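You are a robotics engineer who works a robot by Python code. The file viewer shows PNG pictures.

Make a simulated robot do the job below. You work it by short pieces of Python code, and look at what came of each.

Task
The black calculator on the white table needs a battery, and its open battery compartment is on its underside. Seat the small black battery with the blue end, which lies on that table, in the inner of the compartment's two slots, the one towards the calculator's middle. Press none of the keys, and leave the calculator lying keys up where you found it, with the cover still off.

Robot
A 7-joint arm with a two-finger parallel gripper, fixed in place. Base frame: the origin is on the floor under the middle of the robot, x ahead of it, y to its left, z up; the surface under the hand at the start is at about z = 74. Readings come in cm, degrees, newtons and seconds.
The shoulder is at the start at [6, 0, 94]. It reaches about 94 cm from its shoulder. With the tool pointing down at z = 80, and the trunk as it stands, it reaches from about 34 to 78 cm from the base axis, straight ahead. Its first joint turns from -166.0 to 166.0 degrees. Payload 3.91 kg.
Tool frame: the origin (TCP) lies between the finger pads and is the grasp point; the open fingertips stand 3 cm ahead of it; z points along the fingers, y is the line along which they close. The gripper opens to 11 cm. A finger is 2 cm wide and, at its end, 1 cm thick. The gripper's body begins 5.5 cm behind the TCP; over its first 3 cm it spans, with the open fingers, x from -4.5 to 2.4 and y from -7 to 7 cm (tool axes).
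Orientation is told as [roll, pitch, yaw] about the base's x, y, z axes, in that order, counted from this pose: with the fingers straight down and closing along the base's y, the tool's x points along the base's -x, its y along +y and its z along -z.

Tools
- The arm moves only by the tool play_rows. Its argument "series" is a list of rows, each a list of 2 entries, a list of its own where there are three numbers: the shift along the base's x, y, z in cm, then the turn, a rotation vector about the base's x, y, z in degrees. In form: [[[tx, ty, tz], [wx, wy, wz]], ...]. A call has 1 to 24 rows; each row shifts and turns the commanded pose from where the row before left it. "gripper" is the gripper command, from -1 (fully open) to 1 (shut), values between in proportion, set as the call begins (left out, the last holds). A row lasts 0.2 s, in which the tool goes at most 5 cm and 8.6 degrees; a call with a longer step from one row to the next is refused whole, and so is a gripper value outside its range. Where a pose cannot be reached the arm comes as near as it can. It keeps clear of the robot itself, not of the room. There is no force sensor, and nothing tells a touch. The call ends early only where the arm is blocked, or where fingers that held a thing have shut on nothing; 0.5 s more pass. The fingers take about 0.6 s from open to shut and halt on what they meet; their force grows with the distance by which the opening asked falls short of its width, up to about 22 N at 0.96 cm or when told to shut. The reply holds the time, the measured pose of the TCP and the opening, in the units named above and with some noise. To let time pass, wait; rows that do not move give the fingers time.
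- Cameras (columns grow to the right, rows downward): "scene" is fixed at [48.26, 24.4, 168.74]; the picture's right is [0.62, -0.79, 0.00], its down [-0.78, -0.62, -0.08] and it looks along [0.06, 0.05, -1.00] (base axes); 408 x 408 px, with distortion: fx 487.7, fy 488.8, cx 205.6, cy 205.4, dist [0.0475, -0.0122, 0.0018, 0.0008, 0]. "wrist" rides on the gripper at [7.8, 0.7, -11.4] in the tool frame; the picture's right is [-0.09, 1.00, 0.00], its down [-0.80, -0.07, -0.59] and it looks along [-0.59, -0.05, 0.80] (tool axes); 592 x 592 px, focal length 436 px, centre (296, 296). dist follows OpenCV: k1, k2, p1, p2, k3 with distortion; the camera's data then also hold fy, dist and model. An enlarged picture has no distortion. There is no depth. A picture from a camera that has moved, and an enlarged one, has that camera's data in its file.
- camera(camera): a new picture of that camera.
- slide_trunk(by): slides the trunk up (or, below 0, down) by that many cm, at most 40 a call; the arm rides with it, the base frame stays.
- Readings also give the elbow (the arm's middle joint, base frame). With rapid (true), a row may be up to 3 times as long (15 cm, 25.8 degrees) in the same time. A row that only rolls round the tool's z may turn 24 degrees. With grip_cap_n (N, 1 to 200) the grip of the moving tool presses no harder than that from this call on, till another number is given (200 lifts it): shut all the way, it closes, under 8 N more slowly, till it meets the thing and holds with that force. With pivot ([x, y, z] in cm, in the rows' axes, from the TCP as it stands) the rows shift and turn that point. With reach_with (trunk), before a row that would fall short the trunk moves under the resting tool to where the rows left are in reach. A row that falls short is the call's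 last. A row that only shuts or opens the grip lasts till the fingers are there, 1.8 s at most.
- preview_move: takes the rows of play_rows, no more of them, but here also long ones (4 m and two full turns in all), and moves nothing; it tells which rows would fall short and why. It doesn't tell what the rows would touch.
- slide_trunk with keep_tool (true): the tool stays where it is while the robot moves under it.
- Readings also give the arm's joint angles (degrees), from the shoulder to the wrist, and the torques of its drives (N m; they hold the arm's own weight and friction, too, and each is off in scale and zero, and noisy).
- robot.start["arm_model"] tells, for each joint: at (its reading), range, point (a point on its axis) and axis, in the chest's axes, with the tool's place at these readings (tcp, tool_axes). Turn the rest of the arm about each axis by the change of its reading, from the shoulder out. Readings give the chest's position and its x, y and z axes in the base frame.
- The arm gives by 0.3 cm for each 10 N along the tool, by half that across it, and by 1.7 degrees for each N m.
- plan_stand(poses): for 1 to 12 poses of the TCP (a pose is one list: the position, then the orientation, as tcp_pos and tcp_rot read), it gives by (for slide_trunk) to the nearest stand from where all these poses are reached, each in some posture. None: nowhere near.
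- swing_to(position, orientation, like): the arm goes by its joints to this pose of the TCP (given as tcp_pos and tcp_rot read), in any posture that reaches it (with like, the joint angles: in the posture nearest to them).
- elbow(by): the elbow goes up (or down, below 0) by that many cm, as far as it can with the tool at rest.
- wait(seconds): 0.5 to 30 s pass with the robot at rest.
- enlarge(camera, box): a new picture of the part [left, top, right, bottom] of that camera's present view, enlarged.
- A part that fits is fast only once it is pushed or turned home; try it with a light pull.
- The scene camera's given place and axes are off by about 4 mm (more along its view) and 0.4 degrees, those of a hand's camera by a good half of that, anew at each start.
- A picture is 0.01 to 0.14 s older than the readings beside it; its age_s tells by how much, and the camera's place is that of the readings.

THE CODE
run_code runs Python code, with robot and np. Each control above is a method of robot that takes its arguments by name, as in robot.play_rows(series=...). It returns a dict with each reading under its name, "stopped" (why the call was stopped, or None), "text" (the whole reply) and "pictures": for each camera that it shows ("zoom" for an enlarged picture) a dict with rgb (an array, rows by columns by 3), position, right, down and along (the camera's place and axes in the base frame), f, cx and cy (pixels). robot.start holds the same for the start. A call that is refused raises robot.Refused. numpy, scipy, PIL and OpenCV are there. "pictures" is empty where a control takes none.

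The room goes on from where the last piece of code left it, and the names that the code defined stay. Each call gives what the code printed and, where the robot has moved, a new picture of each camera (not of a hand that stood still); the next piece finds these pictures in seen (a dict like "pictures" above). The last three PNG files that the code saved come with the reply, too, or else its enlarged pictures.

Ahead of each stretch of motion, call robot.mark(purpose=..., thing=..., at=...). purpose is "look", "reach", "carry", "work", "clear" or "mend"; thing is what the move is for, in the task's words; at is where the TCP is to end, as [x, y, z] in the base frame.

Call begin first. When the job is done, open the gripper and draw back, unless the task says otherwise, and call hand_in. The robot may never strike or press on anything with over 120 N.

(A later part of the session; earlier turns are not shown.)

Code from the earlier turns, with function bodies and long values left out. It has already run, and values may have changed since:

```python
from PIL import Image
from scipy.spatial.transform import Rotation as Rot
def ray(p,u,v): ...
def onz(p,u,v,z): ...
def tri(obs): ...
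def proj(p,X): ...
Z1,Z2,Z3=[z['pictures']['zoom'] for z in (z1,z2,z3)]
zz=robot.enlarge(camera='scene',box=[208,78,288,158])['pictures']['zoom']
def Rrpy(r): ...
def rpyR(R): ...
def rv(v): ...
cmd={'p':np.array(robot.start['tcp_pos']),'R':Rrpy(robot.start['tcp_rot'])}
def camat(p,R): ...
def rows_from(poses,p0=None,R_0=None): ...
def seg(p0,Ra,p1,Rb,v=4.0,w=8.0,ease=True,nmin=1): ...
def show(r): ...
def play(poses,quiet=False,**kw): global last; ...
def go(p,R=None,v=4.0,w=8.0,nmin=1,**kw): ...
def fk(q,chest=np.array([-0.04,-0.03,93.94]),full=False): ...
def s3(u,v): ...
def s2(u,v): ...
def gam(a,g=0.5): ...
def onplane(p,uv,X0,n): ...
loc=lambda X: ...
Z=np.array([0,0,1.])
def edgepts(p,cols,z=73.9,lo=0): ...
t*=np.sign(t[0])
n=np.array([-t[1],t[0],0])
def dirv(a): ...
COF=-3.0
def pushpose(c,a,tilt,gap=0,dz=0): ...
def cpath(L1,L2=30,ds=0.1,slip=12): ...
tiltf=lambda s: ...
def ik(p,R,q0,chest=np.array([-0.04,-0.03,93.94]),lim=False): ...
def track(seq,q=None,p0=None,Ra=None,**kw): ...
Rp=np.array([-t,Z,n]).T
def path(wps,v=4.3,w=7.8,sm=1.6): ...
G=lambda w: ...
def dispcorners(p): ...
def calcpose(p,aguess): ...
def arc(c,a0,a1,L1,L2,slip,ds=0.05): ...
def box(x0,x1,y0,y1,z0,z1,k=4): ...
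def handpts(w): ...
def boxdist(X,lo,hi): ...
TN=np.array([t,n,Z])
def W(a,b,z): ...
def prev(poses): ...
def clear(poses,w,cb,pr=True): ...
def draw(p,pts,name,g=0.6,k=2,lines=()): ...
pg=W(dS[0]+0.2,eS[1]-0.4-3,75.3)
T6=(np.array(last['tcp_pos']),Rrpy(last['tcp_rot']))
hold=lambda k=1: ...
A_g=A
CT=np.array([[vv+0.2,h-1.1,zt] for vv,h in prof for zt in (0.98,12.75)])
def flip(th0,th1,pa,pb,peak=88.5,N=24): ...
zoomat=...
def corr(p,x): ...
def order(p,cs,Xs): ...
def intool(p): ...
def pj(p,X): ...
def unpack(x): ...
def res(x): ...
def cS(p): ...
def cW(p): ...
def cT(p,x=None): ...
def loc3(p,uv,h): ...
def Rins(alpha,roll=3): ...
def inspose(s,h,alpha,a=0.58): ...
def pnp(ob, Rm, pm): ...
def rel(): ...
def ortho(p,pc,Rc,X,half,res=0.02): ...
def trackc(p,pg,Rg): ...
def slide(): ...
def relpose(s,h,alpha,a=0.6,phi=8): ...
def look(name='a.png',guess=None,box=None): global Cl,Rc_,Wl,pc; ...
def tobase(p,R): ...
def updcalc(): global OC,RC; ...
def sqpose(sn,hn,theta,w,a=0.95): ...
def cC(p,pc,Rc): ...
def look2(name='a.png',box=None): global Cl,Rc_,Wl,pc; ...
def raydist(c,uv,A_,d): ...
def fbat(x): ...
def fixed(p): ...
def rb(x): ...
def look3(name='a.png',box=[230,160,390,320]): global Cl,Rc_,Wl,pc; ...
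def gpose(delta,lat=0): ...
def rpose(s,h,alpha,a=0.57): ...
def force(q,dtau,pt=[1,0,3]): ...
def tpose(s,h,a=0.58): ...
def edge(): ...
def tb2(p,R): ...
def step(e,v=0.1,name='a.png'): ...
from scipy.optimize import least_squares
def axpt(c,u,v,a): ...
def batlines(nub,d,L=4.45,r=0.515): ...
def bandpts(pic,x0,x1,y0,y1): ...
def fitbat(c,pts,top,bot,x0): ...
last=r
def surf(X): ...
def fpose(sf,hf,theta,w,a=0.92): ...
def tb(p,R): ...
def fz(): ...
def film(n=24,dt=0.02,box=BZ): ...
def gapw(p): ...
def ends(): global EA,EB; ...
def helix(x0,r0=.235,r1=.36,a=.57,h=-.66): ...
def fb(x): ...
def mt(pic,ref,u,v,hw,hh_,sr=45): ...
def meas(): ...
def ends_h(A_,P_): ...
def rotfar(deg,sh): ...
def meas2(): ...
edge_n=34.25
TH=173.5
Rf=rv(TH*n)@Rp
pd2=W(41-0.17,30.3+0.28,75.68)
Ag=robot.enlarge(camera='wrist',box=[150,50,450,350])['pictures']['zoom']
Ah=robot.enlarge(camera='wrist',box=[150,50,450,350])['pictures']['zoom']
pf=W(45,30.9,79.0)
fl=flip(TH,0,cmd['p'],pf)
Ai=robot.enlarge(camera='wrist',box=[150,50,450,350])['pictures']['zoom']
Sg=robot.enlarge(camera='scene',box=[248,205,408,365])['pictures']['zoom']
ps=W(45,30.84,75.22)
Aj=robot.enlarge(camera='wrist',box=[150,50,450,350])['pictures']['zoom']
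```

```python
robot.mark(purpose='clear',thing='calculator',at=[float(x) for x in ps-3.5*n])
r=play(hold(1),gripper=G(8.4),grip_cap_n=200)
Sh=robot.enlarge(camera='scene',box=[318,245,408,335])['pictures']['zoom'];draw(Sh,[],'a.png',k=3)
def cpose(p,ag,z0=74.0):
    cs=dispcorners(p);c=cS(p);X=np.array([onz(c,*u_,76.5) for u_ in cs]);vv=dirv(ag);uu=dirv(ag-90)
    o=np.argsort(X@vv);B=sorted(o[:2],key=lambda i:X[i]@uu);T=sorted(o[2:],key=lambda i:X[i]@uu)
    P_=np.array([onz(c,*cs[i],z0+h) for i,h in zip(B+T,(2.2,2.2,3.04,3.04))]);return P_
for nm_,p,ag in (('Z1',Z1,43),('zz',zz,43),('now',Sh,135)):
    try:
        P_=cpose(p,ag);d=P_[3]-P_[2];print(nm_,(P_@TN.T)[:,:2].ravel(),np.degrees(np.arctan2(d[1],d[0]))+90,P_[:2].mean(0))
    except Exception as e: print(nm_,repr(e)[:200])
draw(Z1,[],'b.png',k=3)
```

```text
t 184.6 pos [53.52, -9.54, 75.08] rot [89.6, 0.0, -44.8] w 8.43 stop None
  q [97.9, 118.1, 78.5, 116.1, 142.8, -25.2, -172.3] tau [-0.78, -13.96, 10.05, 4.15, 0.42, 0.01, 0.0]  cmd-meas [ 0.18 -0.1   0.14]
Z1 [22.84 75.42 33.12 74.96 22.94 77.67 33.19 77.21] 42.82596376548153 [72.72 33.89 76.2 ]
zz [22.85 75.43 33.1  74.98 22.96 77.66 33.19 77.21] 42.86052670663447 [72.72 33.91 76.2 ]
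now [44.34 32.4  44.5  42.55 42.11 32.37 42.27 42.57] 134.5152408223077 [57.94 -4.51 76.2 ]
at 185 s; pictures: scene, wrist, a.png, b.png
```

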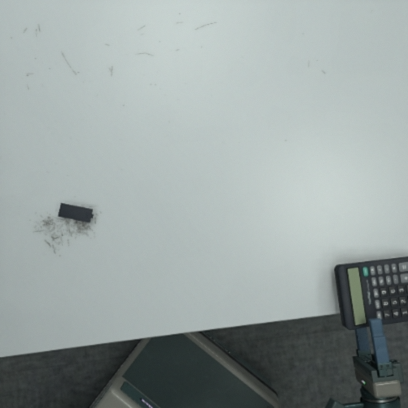

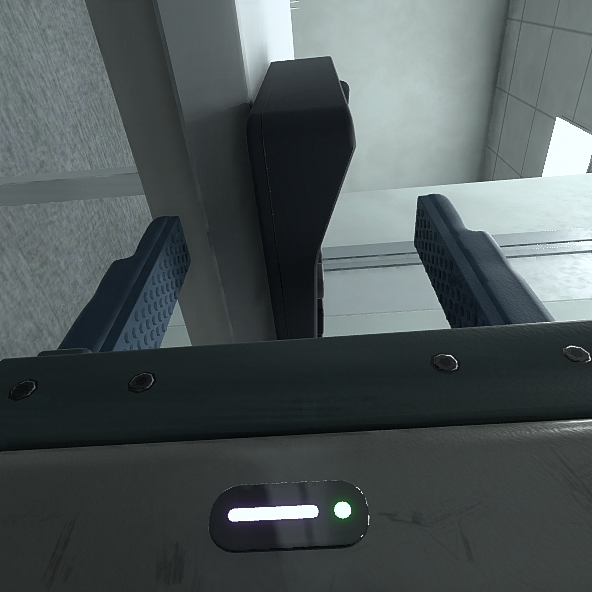

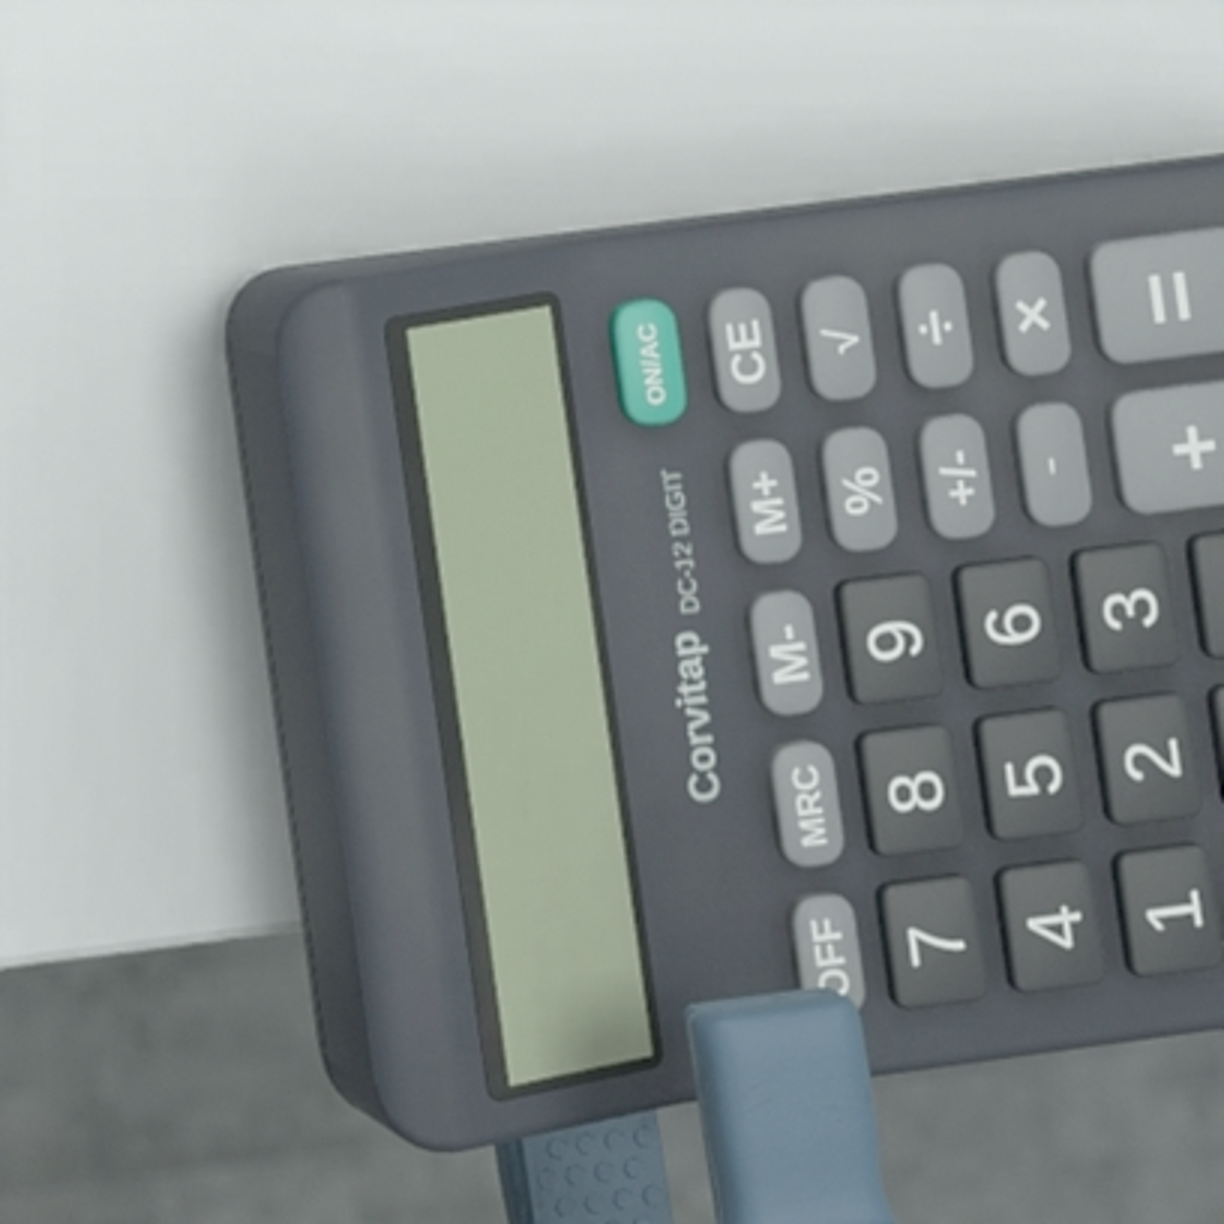

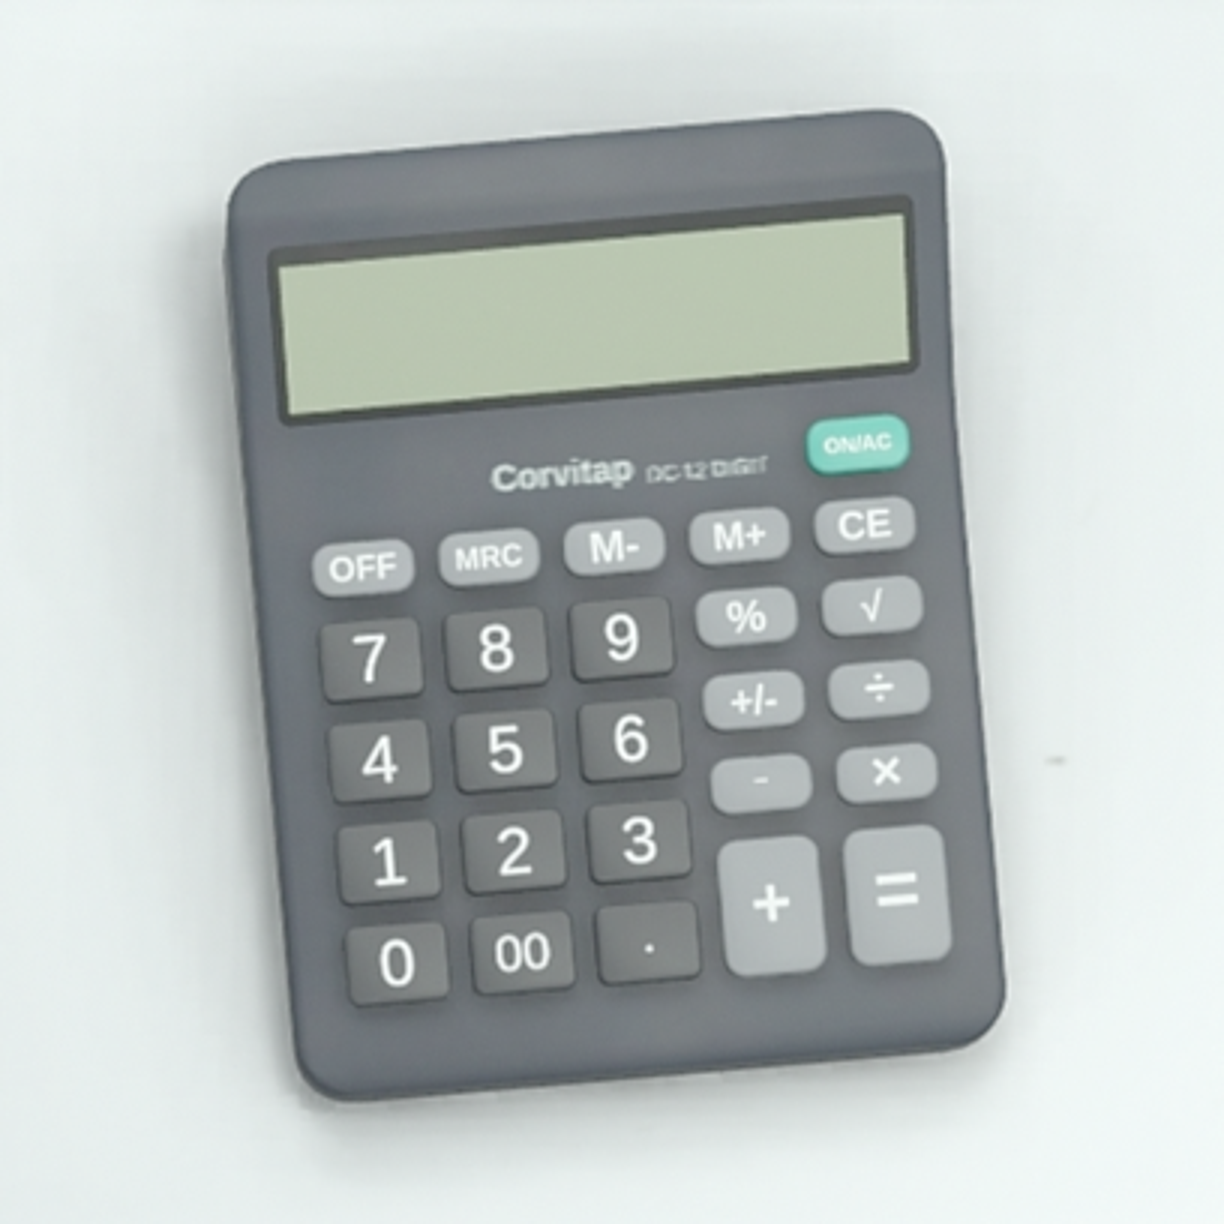

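```python
dT=cpose(Z1,43)[:2].mean(0);aT=42.85;dN=cpose(Sh,135)[:2].mean(0);aN=134.5
FR=-(onz(cS(Z1),*s3(650,1075),74.9)-dT)@dirv(aT);print('front',FR)
def fpush(c,a,gap=0,z=74.4,tilt=4):
    R=Rrpy([0,tilt,a-180]);X=c-dirv(a)*(FR+COF+gap);X=np.array([X[0],X[1],z+2*np.sin(np.radians(tilt))])
    return X-R@np.array([1,0,3.]),R
cN=dN+COF*dirv(aN);cG=dT+COF*dirv(aT)
def route(c,a0,L1,L2,L3,ds=0.05):
    c=c.copy();out=[(0,c.copy(),a0)];N=int(round((L1+L2+L3)/ds));ds=(L1+L2+L3)/N
    for i in range(1,N+1):
        s=i*ds;a=a0+(aT-a0)*np.clip((s-ds/2-L1)/L2,0,1);c=c+dirv(a)*ds;out.append((s,c.copy(),a))
    return out
s_=least_squares(lambda x:(route(cN,aN,0.8,x[0],x[1])[-1][1]-cG)[:2],[30,14],diff_step=1e-2);print(s_.x,s_.fun);RT=route(cN,aN,0.8,*s_.x)
pre=fpush(cN,aN,1.1,74.9);print(pre[0]@TN.T,pre[1].T@TN.T)
cb=([40.3,31.4,74],[56,43.6,77.3]);rr=Rot.from_matrix(pre[1]@Rp.T).as_rotvec(degrees=True)
pa=path([(ps-3.4*n+0.5*Z,Rp,2.2),(W(50,26,82),rv(rr*0.4)@Rp),(W(57.5,35,82.5),rv(rr*0.88)@Rp),(pre[0]+2*Z+0.4*t,pre[1],3),pre+(1.5,)],w=8.4,sm=1.4)
o=clear(pa,8.4,cb);txt=prev(pa);print(len(pa),txt,prev(pa[1::2]+[pre]+[fpush(c,a) for s,c,a in RT[::80]+[RT[-1]]]))
if o[2:-3].min()>1.0 and 'every row' in txt:
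    robot.mark(purpose='reach',thing='calculator',at=[float(x) for x in pre[0]]);r=play(pa)
    Wq=robot.camera(camera='wrist')['pictures']['wrist']
    draw(cW(Wq),[cN-dirv(aN)*(FR+COF)+dirv(aN-90)*u_-1.2*Z for u_ in(-5,0,5)],'a.png')
```

```text
front 11.252800454088375
[31.57 14.16] [-0.  0.]
[57.98 37.26 77.96] [[-1.    0.02  0.07]
 [ 0.02  1.    0.  ]
 [-0.07  0.   -1.  ]]
[[1.1 2.9 4.3 5.3 6.3 7.5 8.4 7.9 7.2 6.5 6.  5.6 4.5 2.8 1.4 1. ]
 [2.2 2.5 2.4 2.6 3.4 4.4 5.1 4.5 3.5 2.5 1.6 1.3 0.9 0.9 0.8 0.7]]
16 every row is in reach every row is in reach
at 185 s; pictures: scene, wrist
```

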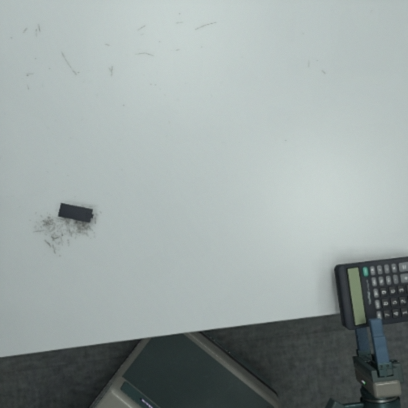

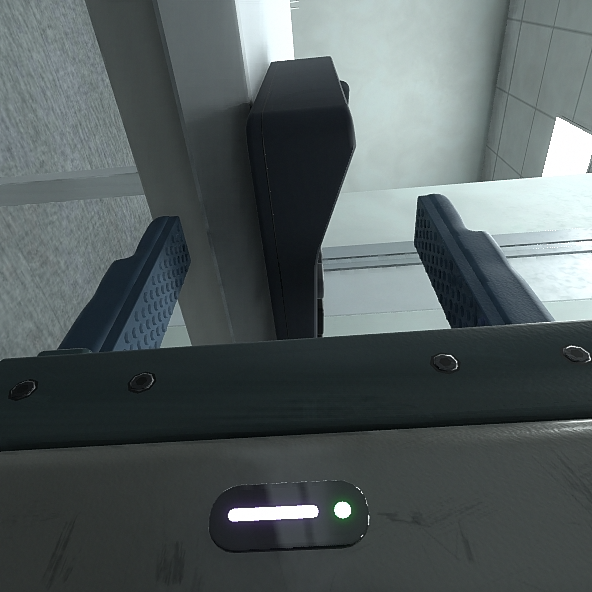

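```python
import inspect
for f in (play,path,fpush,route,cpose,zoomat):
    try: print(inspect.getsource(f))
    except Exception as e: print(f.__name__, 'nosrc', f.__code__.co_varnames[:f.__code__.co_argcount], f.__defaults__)
print(cmd)
print(len(pa)); 
for p,R in pa: print(np.round(TN(p),2) if True else None, np.round(p,2), np.round(R[:,2],2), np.round(R[:,1],2))
r=robot.camera(camera='scene'); r2=robot.camera(camera='wrist')
from PIL import Image
Image.fromarray(r['pictures']['scene']['rgb']).resize((816,816)).save('sc.png')
Image.fromarray(r2['pictures']['wrist']['rgb']).save('wr.png')
print(r['text'])
```

```text
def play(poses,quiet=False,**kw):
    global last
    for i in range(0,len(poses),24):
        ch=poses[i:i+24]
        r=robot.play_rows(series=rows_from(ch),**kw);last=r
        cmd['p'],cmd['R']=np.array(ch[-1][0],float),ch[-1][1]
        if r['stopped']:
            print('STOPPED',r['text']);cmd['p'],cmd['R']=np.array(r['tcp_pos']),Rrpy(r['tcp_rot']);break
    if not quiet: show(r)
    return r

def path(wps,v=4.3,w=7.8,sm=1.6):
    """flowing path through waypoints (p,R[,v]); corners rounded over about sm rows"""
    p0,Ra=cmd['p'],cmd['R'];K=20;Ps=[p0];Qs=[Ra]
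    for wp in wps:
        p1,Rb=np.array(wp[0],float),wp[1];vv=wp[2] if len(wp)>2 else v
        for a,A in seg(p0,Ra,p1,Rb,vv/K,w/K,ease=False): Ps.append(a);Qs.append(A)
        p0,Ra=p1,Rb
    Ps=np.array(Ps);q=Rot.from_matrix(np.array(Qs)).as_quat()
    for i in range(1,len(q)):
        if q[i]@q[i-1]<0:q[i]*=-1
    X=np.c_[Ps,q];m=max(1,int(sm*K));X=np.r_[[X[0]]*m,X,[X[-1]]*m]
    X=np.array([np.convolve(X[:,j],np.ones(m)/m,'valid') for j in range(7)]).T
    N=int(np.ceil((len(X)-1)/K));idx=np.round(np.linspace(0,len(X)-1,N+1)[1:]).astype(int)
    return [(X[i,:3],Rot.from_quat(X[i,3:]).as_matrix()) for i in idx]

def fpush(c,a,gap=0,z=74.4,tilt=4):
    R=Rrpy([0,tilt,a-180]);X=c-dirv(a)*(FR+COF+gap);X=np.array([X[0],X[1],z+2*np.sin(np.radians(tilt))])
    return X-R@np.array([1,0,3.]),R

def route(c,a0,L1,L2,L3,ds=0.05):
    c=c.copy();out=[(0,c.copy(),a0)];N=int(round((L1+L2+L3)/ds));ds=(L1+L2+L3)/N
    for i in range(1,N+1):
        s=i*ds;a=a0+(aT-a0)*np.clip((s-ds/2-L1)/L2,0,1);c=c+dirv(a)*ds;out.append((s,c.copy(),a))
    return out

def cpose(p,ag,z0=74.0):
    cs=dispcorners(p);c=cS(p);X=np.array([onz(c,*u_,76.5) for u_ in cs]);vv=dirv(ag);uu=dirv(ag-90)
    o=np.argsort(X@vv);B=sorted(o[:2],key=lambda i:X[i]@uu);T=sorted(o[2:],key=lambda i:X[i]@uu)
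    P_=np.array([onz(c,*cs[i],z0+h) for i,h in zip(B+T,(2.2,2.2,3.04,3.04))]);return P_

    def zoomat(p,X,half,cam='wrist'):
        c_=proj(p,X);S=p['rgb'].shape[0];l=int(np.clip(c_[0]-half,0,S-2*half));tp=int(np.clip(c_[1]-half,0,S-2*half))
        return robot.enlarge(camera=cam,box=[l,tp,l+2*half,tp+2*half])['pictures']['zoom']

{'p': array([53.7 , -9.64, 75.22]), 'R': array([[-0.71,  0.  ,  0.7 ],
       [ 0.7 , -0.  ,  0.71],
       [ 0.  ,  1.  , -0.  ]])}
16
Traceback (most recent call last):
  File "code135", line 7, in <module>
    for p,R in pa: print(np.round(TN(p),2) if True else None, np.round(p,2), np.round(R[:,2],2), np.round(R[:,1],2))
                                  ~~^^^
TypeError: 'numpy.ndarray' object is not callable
at 185 s; pictures: none, as the robot has not moved
```

```python
print(TN)
for p,R in pa: print(np.round([p[0]*.712-p[1]*.702,p[0]*.702+p[1]*.712,p[2]],2), np.round(R[:,2],2), np.round(R[:,1],2))
r=robot.camera(camera='scene'); r2=robot.camera(camera='wrist')
from PIL import Image
Image.fromarray(r['pictures']['scene']['rgb']).resize((816,816)).save('sc.png')
Image.fromarray(r2['pictures']['wrist']['rgb']).save('wr.png')
Image.fromarray(robot.start['pictures']['scene']['rgb']).resize((816,816)).save('sc0.png')
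print(r['text'])
```

```text
[[ 0.71 -0.7   0.  ]
 [ 0.7   0.71  0.  ]
 [ 0.    0.    1.  ]]
[45.   30.18 75.32] [ 0.7   0.71 -0.  ] [0. 0. 1.]
[45.03 28.38 75.62] [ 0.7   0.71 -0.  ] [0. 0. 1.]
[45.62 27.27 76.5 ] [ 0.7   0.71 -0.08] [0.06 0.05 1.  ]
[46.71 26.94 77.87] [ 0.68  0.7  -0.21] [0.16 0.15 0.98]
[47.82 26.62 79.26] [ 0.65  0.68 -0.35] [0.25 0.24 0.94]
[48.92 26.3  80.65] [ 0.61  0.64 -0.47] [0.34 0.32 0.88]
[50.08 26.37 81.78] [ 0.55  0.59 -0.59] [0.43 0.41 0.81]
[51.42 27.69 82.09] [ 0.48  0.53 -0.7 ] [0.5  0.48 0.72]
[52.8  29.35 82.19] [ 0.4   0.46 -0.79] [0.57 0.55 0.61]
[54.18 31.01 82.28] [ 0.32  0.39 -0.87] [0.63 0.6  0.5 ]
[55.57 32.67 82.37] [ 0.23  0.3  -0.93] [0.67 0.64 0.37]
[56.92 34.33 82.39] [ 0.13  0.21 -0.97] [0.7  0.68 0.24]
[57.88 35.99 81.37] [ 0.03  0.12 -0.99] [0.71 0.7  0.1 ]
[58.23 37.11 79.68] [-0.04  0.06 -1.  ] [0.71 0.7  0.01]
[58.06 37.25 78.4 ] [-0.05  0.05 -1.  ] [ 0.71  0.7  -0.  ]
[57.98 37.25 77.96] [-0.05  0.05 -1.  ] [ 0.71  0.7  -0.  ]
taken
at 185 s; pictures: sc.png, wr.png, sc0.png
```

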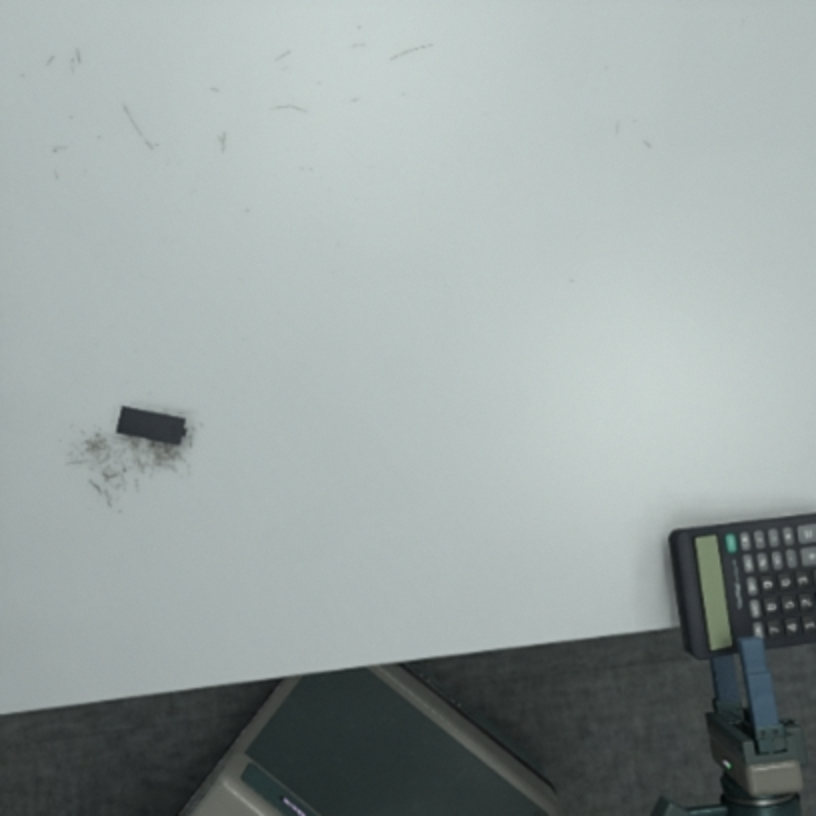

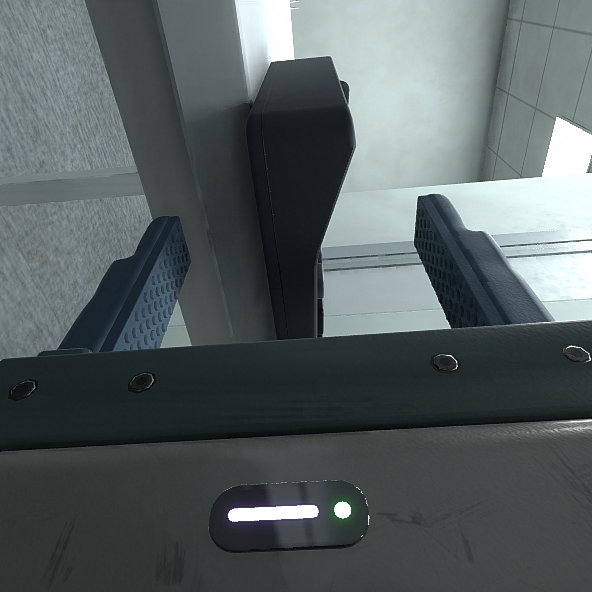

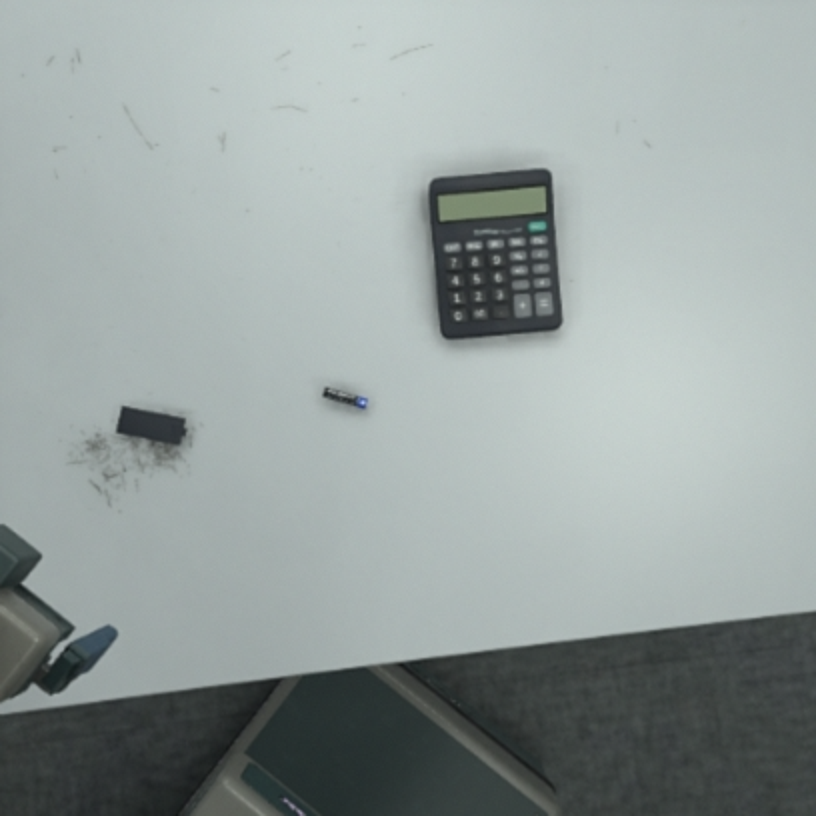

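```python
robot.mark(purpose='reach',thing='calculator',at=[float(x) for x in pre[0]])
r=play(pa)
print(r['text'])
```

```text
t 188.2 pos [67.3, -14.09, 77.74] rot [0.1, 3.7, -45.3] w 8.43 stop None
  q [42.4, 67.9, 60.6, 69.9, 125.7, -74.3, -119.0] tau [-0.11, -24.99, 8.29, -4.44, 0.03, -0.03, -0.03]  cmd-meas [ 0.15 -0.09  0.22]
clock: 188.2
tcp_pos: [67.3, -14.09, 77.74]
tcp_rot: [0.1, 3.7, -45.3]
grip_width: 8.43
joint angles: [42.4, 67.9, 60.6, 69.9, 125.7, -74.3, -119.0]
joint torques: [-0.11, -24.99, 8.29, -4.44, 0.03, -0.03, -0.03]
elbow: [34.78, -21.71, 106.57]
joints allow a turn about the tool's z of: [310.0, -60.0]
trunk travel left (down, up): [-38.5, 22.5]
chest position: [0.06, -0.03, 94.09]
chest axes: [[1.0, 0.0, 0.0], [0.0, 1.0, 0.0001], [0.0, -0.0001, 1.0]]
at 188 s; pictures: scene, wrist
```

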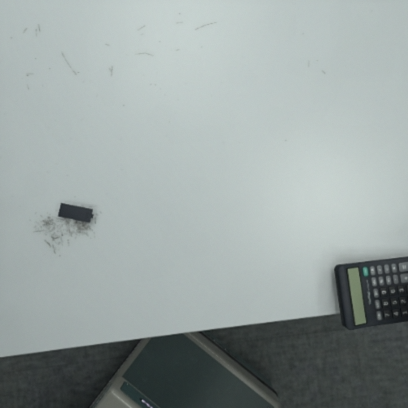

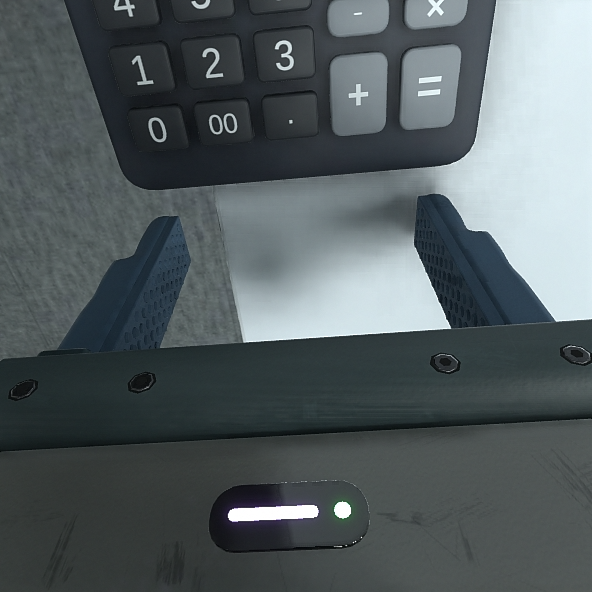

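```python
p=seen['wrist'];c=cW(p)
for nm,u,z in [('frontL',(150,189),75.0),('frontR',(450,164),75.0),('edge1',(215,190),74.0),('edge2',(243,340),74.0),('sideL',(100,108),75.0),('sideR',(485,80),75.0)]:
    X=onz(c,*u,z);print(nm,(TN@X).round(2))
Rm=Rrpy(last['tcp_rot']);pm=np.array(last['tcp_pos'])
for sx in (1,-1):
  for sy in (-4.2,-5.2,4.2,5.2):
    X=pm+Rm@np.array([sx,sy,3]);print(sx,sy,(TN@X).round(2),np.round(proj(c,X)))
print(len(RT),RT[0],RT[-1],cG,aT)
for s,c_,a in RT[::80]:
    P,R=fpush(c_,a);print(round(s,1),np.round(TN[:2,:2]@c_[:2],1),round(a,1),(TN@P).round(1),P.round(1))
z=robot.enlarge(camera='wrist',box=[330,100,530,300])
```

```text
frontL [55.62 32.32 75.  ]
frontR [55.81 42.64 75.  ]
edge1 [56.21 34.34 74.  ]
edge2 [63.32 34.19 74.  ]
sideL [52.89 31.49 75.  ]
sideR [53.33 43.48 75.  ]
1 -4.2 [56.57 33.04 74.8 ] [178. 210.]
1 -5.2 [56.56 32.04 74.8 ] [151. 213.]
1 4.2 [56.67 41.44 74.82] [412. 190.]
1 5.2 [56.68 42.44 74.82] [441. 188.]
-1 -4.2 [58.56 33.02 74.67] [191. 258.]
-1 -5.2 [58.55 32.02 74.67] [166. 260.]
-1 4.2 [58.67 41.42 74.69] [408. 240.]
-1 5.2 [58.68 42.42 74.69] [435. 238.]
932 (0, array([60.04, -6.65, 76.2 ]), 134.5) (np.float64(46.525165851728055), array([70.52, 31.85, 76.2 ]), np.float64(42.849999999999994)) [70.52 31.85 76.2 ] 42.85
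0 [47.4 37.4] 134.5 [56.9 37.3 77.5] [ 66.7 -13.4  77.5]
4.0 [43.4 37.7] 125.3 [52.8 36.1 77.5] [ 62.9 -11.3  77.5]
8.0 [39.6 38.8] 113.7 [48.4 35.3 77.5] [59.3 -8.8 77.5]
12.0 [36.1 40.7] 102.1 [44.  35.5 77.5] [56.2 -5.6 77.5]
16.0 [33.  43.2] 90.5 [39.7 36.5 77.5] [53.9 -1.8 77.5]
20.0 [30.5 46.3] 78.9 [35.7 38.4 77.5] [52.4  2.3 77.5]
24.0 [28.6 49.9] 67.3 [32.1 41.1 77.5] [51.7  6.7 77.5]
28.0 [27.5 53.7] 55.6 [29.2 44.4 77.5] [51.9 11.1 77.5]
32.0 [27.2 57.7] 44.0 [27.  48.2 77.5] [53.1 15.4 77.5]
36.0 [27.4 61.7] 42.8 [27.  52.2 77.5] [55.9 18.2 77.5]
40.0 [27.6 65.7] 42.8 [27.1 56.2 77.5] [58.8 21.  77.5]
44.0 [27.7 69.6] 42.8 [27.3 60.2 77.5] [61.7 23.7 77.5]
at 188 s; pictures: 633_zoom.png
```

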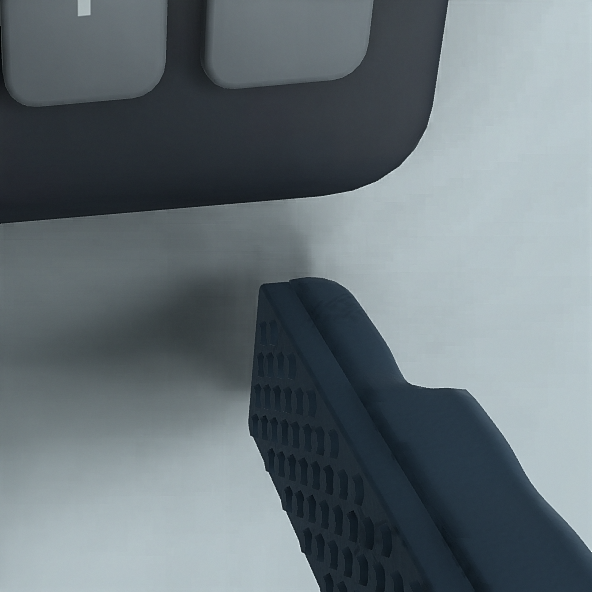

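```python
ZP=74.5
wp=[fpush(c_,a,z=ZP) for s,c_,a in RT[:261:20]]
robot.mark(purpose='work',thing='calculator',at=[float(x) for x in wp[-1][0]])
pp=path([wp[0]+(0.6,)]+wp[1:],v=1.3)
print(len(pp))
r=play(pp)
print(RT[260])
```

```text
16
t 192.0 pos [55.39, -4.6, 77.52] rot [-0.1, 3.7, -81.0] w 8.43 stop None
  q [46.7, 50.6, 56.5, 105.8, 131.7, -52.8, -67.2] tau [-0.77, -18.14, 7.31, -5.09, 0.07, -0.07, -0.01]  cmd-meas [ 0.19 -0.11  0.04]
(np.float64(12.993064577281734), array([54.07,  4.63, 76.2 ]), np.float64(99.17404608013914))
at 192 s; pictures: scene, wrist
```

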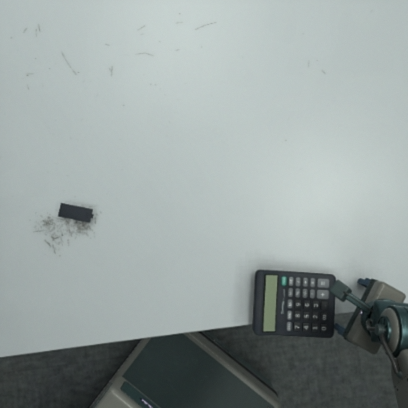

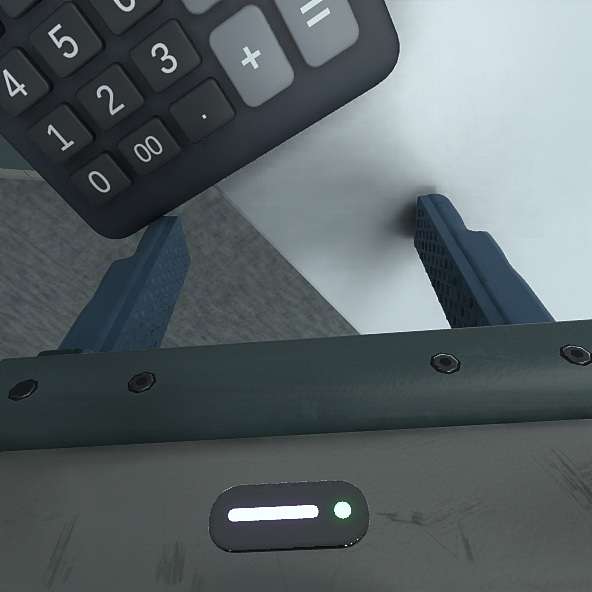

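```python
z=robot.enlarge(camera='scene',box=[240,250,350,360])['pictures']['zoom']
P=cpose(z,127);d=P[:2].mean(0);v=P[3]-P[2];a1=np.degrees(np.arctan2(v[1],v[0]))+90
print((P@TN.T).round(2),(TN@d).round(2),a1)
v=P[1]-P[0];print(np.degrees(np.arctan2(v[1],v[0]))+90)
p=seen['wrist'];c=cW(p)
for nm,u,z_ in [('frontL',(135,234),75.0),('frontR',(380,84),75.0),('edge1',(222,190),74.0),('edge2',(358,333),74.0),('sideL',(20,168),75.0),('sideR',(388,10),75.0)]:
    X=onz(c,*u,z_);print(nm,(TN@X).round(2))
Rm=Rrpy(last['tcp_rot']);pm=np.array(last['tcp_pos'])
for sx in (1,-1):
  for sy in (-4.2,-5.2,4.2,5.2):
    X=pm+Rm@np.array([sx,sy,3]);print(sx,sy,(TN@X).round(2),np.round(proj(c,X)))
z2=robot.enlarge(camera='wrist',box=[50,110,290,350])
import os;print(sorted(os.listdir('.'))[-150:])
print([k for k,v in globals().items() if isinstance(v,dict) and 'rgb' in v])
```

```text
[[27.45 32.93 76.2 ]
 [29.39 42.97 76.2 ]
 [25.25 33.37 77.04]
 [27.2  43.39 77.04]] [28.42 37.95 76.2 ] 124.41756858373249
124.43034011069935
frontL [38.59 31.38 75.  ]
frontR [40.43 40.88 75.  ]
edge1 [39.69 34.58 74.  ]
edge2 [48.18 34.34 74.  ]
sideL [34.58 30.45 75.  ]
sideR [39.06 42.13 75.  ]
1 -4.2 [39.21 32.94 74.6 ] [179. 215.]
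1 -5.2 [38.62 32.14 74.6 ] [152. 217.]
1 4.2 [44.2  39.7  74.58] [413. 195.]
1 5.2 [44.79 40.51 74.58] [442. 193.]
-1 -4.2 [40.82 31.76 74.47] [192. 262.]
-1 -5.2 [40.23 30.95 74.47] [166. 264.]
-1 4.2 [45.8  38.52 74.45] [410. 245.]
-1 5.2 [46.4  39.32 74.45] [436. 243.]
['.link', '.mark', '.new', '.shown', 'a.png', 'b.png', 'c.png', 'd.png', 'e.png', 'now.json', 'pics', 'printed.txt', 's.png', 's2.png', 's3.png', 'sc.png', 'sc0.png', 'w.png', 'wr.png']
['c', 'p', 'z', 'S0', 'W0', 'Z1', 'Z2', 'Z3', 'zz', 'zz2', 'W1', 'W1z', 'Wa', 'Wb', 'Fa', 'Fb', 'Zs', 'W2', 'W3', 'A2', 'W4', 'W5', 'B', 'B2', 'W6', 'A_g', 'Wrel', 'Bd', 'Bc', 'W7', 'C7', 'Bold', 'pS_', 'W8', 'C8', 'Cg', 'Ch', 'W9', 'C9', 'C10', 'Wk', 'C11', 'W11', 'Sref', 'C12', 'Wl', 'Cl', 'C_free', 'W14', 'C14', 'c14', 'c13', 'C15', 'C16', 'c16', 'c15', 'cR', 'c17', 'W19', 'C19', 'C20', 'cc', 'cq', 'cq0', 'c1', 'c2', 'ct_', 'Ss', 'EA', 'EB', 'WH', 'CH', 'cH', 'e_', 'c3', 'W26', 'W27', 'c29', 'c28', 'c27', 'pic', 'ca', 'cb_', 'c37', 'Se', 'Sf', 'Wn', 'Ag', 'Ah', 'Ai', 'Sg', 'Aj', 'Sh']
at 192 s; pictures: 636_zoom.png, 637_zoom.png
```

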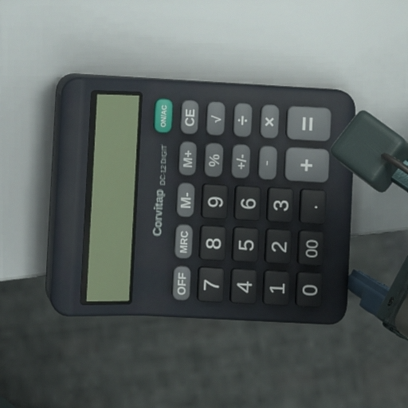

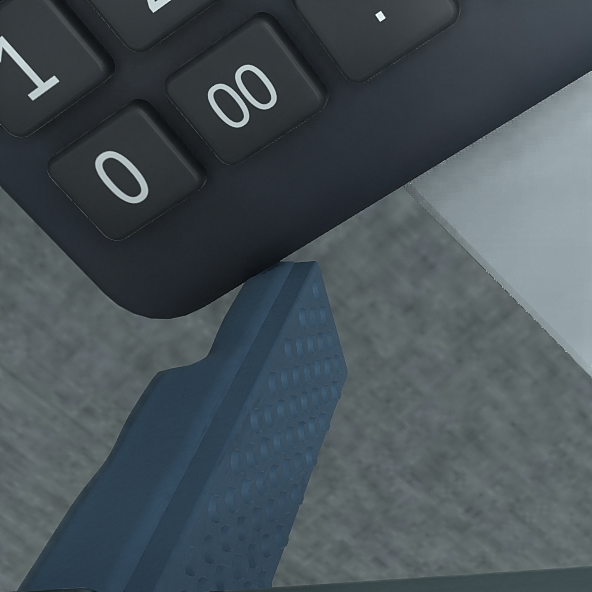

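```python
ims=[]
for k in ['Ss','Se','Sf','Sref','Zs','pS_']:
    q=globals()[k];print(k,q['rgb'].shape,np.round(q['position'],1),round(q['f']))
    ims.append(np.array(Image.fromarray(np.uint8(q['rgb'])).resize((500,500))))
M=np.vstack([np.hstack(ims[:3]),np.hstack(ims[3:])]);Image.fromarray(np.uint8(255*(M/255.)**0.6)).save('a.png')
ims=[]
for k in ['Wn','Ag','Ah','Ai','Aj','A_g']:
    q=globals()[k];print(k,q['rgb'].shape,np.round(q['position'],1),round(q['f']))
    ims.append(np.array(Image.fromarray(np.uint8(q['rgb'])).resize((500,500))))
M=np.vstack([np.hstack(ims[:3]),np.hstack(ims[3:])]);Image.fromarray(np.uint8(255*(M/255.)**0.6)).save('b.png')
```

```text
Ss (408, 408, 3) [ 48.3  24.4 168.7] 2947
Se (408, 408, 3) [ 48.3  24.4 168.7] 1927
Sf (408, 408, 3) [ 48.3  24.4 168.7] 2947
Sref (408, 408, 3) [ 48.3  24.4 168.7] 1927
Zs (408, 408, 3) [ 48.3  24.4 168.7] 1425
pS_ (408, 408, 3) [ 48.3  24.4 168.7] 2947
Wn (592, 592, 3) [ 48.  -20.5  75.7] 436
Ag (592, 592, 3) [ 47.9 -20.4  75.7] 859
Ah (592, 592, 3) [ 48.3 -20.2  79.8] 859
Ai (592, 592, 3) [ 40.2 -12.4  79.8] 859
Aj (592, 592, 3) [ 40.  -12.4  75.9] 859
A_g (592, 592, 3) [ 40.3 -12.4  75.9] 859
at 192 s; pictures: a.png, b.png
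```

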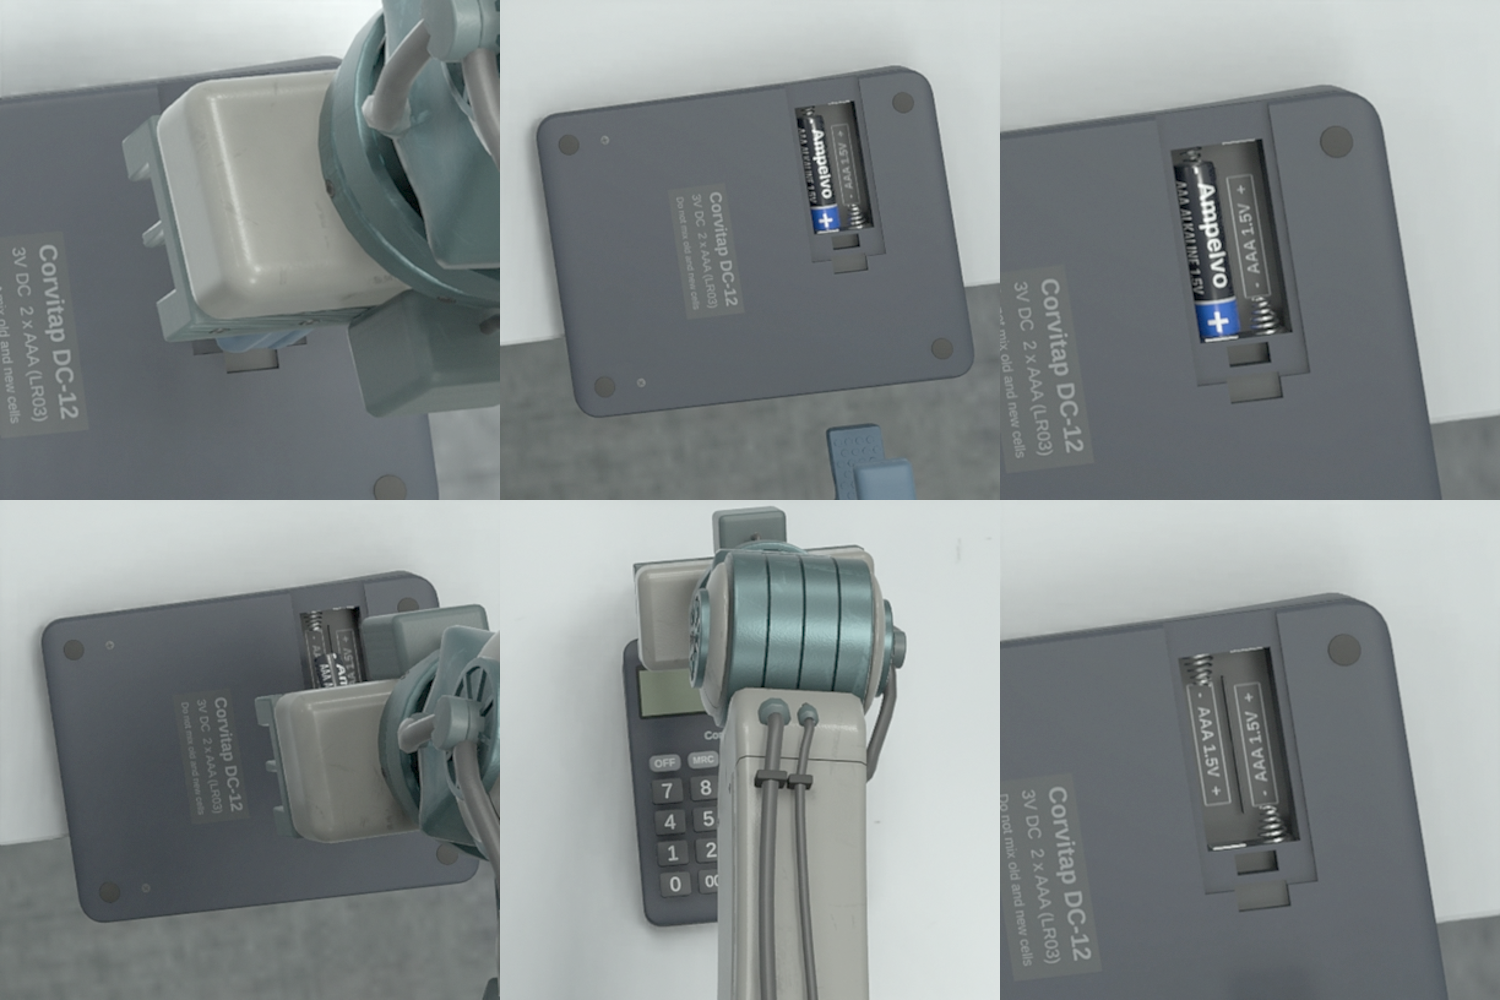

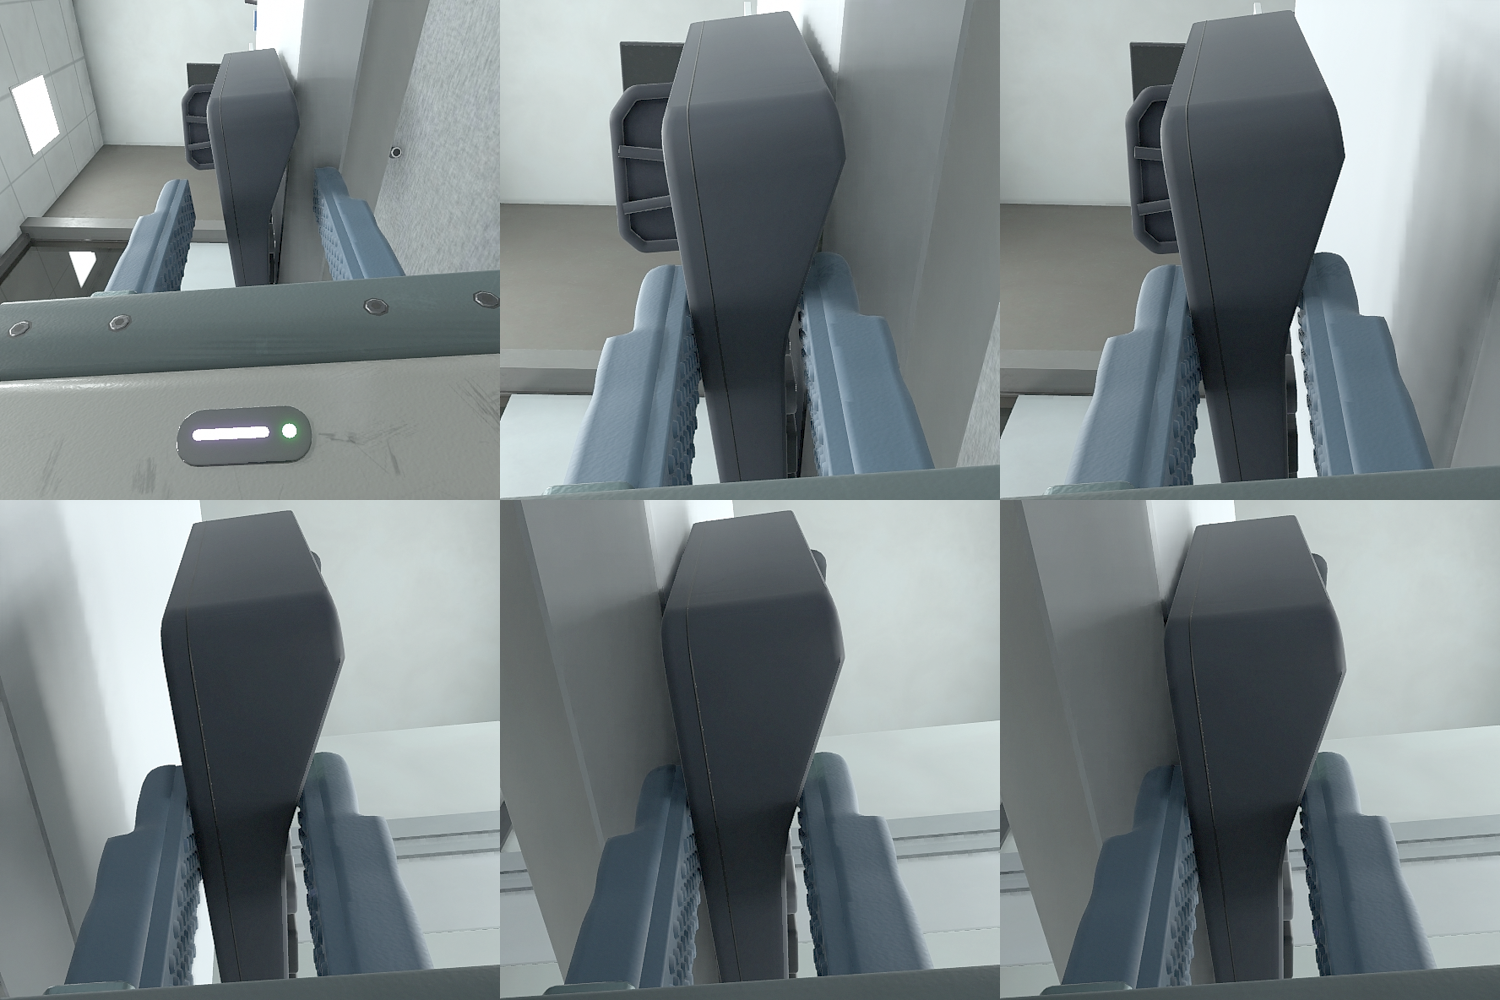

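```python
zs=robot.enlarge(camera='scene',box=[190,250,320,380])['pictures']['zoom'];cs_=cS(zs)
g=zs['rgb'].astype(float).mean(2)
E=[]
for x in range(10,150,20):
    col=g[:,x-2:x+3].mean(1);y=150+np.argmin(np.diff(col[150:330]))+0.5;E.append(TN@onz(cs_,x,y,74.0))
print(np.array(E).round(2))
d1=d.copy();a1=124.42
for nm,f_,l_ in [('BL',3.35,4.8),('FL',-10.05,4.8)]:
    X=d1+dirv(a1)*f_+dirv(a1+90)*l_;print(nm,(TN@X).round(2),'rim n',round((TN@X)[1]+0.42,2))
c1_=d1+COF*dirv(a1)
HW=6.0
def spush(c,a,gap=0,z=74.64,tilt=4,off=0.6):
    R=Rrpy([0,tilt,a-270]);X=c+dirv(a+90)*(HW+gap)+dirv(a)*off;X=np.array([X[0],X[1],z])
    return X-R@np.array([1,0,3.]),R
def clr(poses,c,a,w=8.4):
    o=[];B=np.array([dirv(a),dirv(a+90),[0,0,1.]])
    for p,R in poses:
        H=handpts(w)@R.T+p;X=(H-np.array([c[0],c[1],0]))@B.T
        o.append((boxdist(H@TN.T,[-99,edge_n,66],[199,199,74.0]),min(boxdist(X,[-8.25,-6,74],[3,6,76.0]),boxdist(X,[3,-6,74],[7.6,6,77.2]))))
    print(np.array(o).T.round(1));return np.array(o)
def hp(t,n,z,a,tilt): return W(t,n,z),Rrpy([0,tilt,a-180])
pre2=spush(c1_,a1,0.6,72.6,18)
print((TN@pre2[0]).round(2),pre2[0].round(2),(TN@cmd['p']).round(2))
pb=path([hp(44.4,33.6,77.7,95,4)+(2.0,),hp(43.2,29.0,77.5,74,7),hp(35,26.3,76.3,44,15),pre2+(2.2,)],v=3.5)
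print(len(pb));clr(pb,c1_,a1);prev(pb)
```

```text
[[12.37 34.41 74.  ]
 [13.6  34.43 74.  ]
 [14.81 34.39 74.  ]
 [16.03 34.41 74.  ]
 [17.25 34.37 74.  ]
 [18.47 34.39 74.  ]
 [19.69 34.35 74.  ]]
BL [24.22 33.88 76.2 ] rim n 34.3
FL [37.37 31.33 76.2 ] rim n 31.75
[29.16 29.17 75.14] [41.25  0.3  75.14] [42.88 35.68 77.56]
13
[[0.5 0.6 0.6 0.6 1.4 2.7 3.8 5.  5.9 4.9 3.6 2.6 2.2]
 [0.3 1.1 1.1 1.2 1.6 2.  2.4 2.8 1.9 1.5 1.4 1.5 1.5]]
at 192 s; pictures: scene, wrist, 638_zoom.png
```

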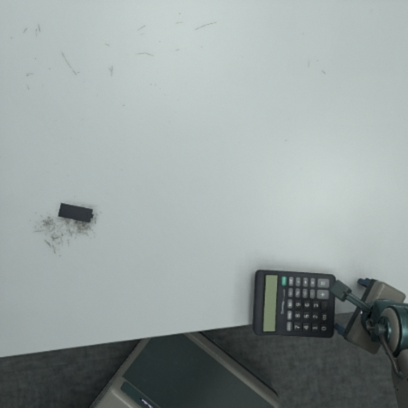

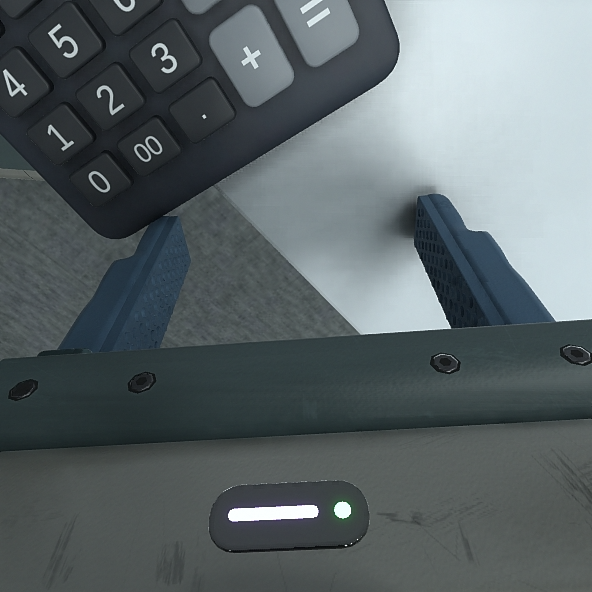

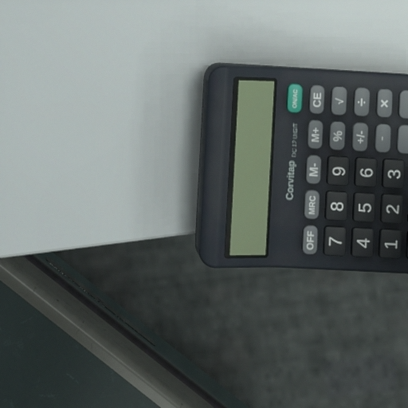

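```python
pre2=spush(c1_,a1,0.2,72.5,18)
pb=path([hp(44.4,33.6,77.7,95,4)+(2.0,),hp(43.0,29.2,77.5,74,7),hp(35,26.6,76.3,44,15),pre2+(2.2,)],v=3.5)
clr(pb,c1_,a1)
o=prev(pb+[spush(c1_,a1,-0.5,74.2,18),spush(c1_,a1,-2,74.64,4)]);print(o if isinstance(o,str) else o['text'] if isinstance(o,dict) else o)
```

```text
[[0.5 0.6 0.6 0.6 1.3 2.5 3.5 4.8 5.6 4.6 3.3 2.2 1.8]
 [0.3 1.1 1.  1.1 1.4 1.8 2.2 2.5 1.7 1.2 1.2 1.2 1.1]]
every row is in reach
at 192 s; pictures: scene, wrist
```

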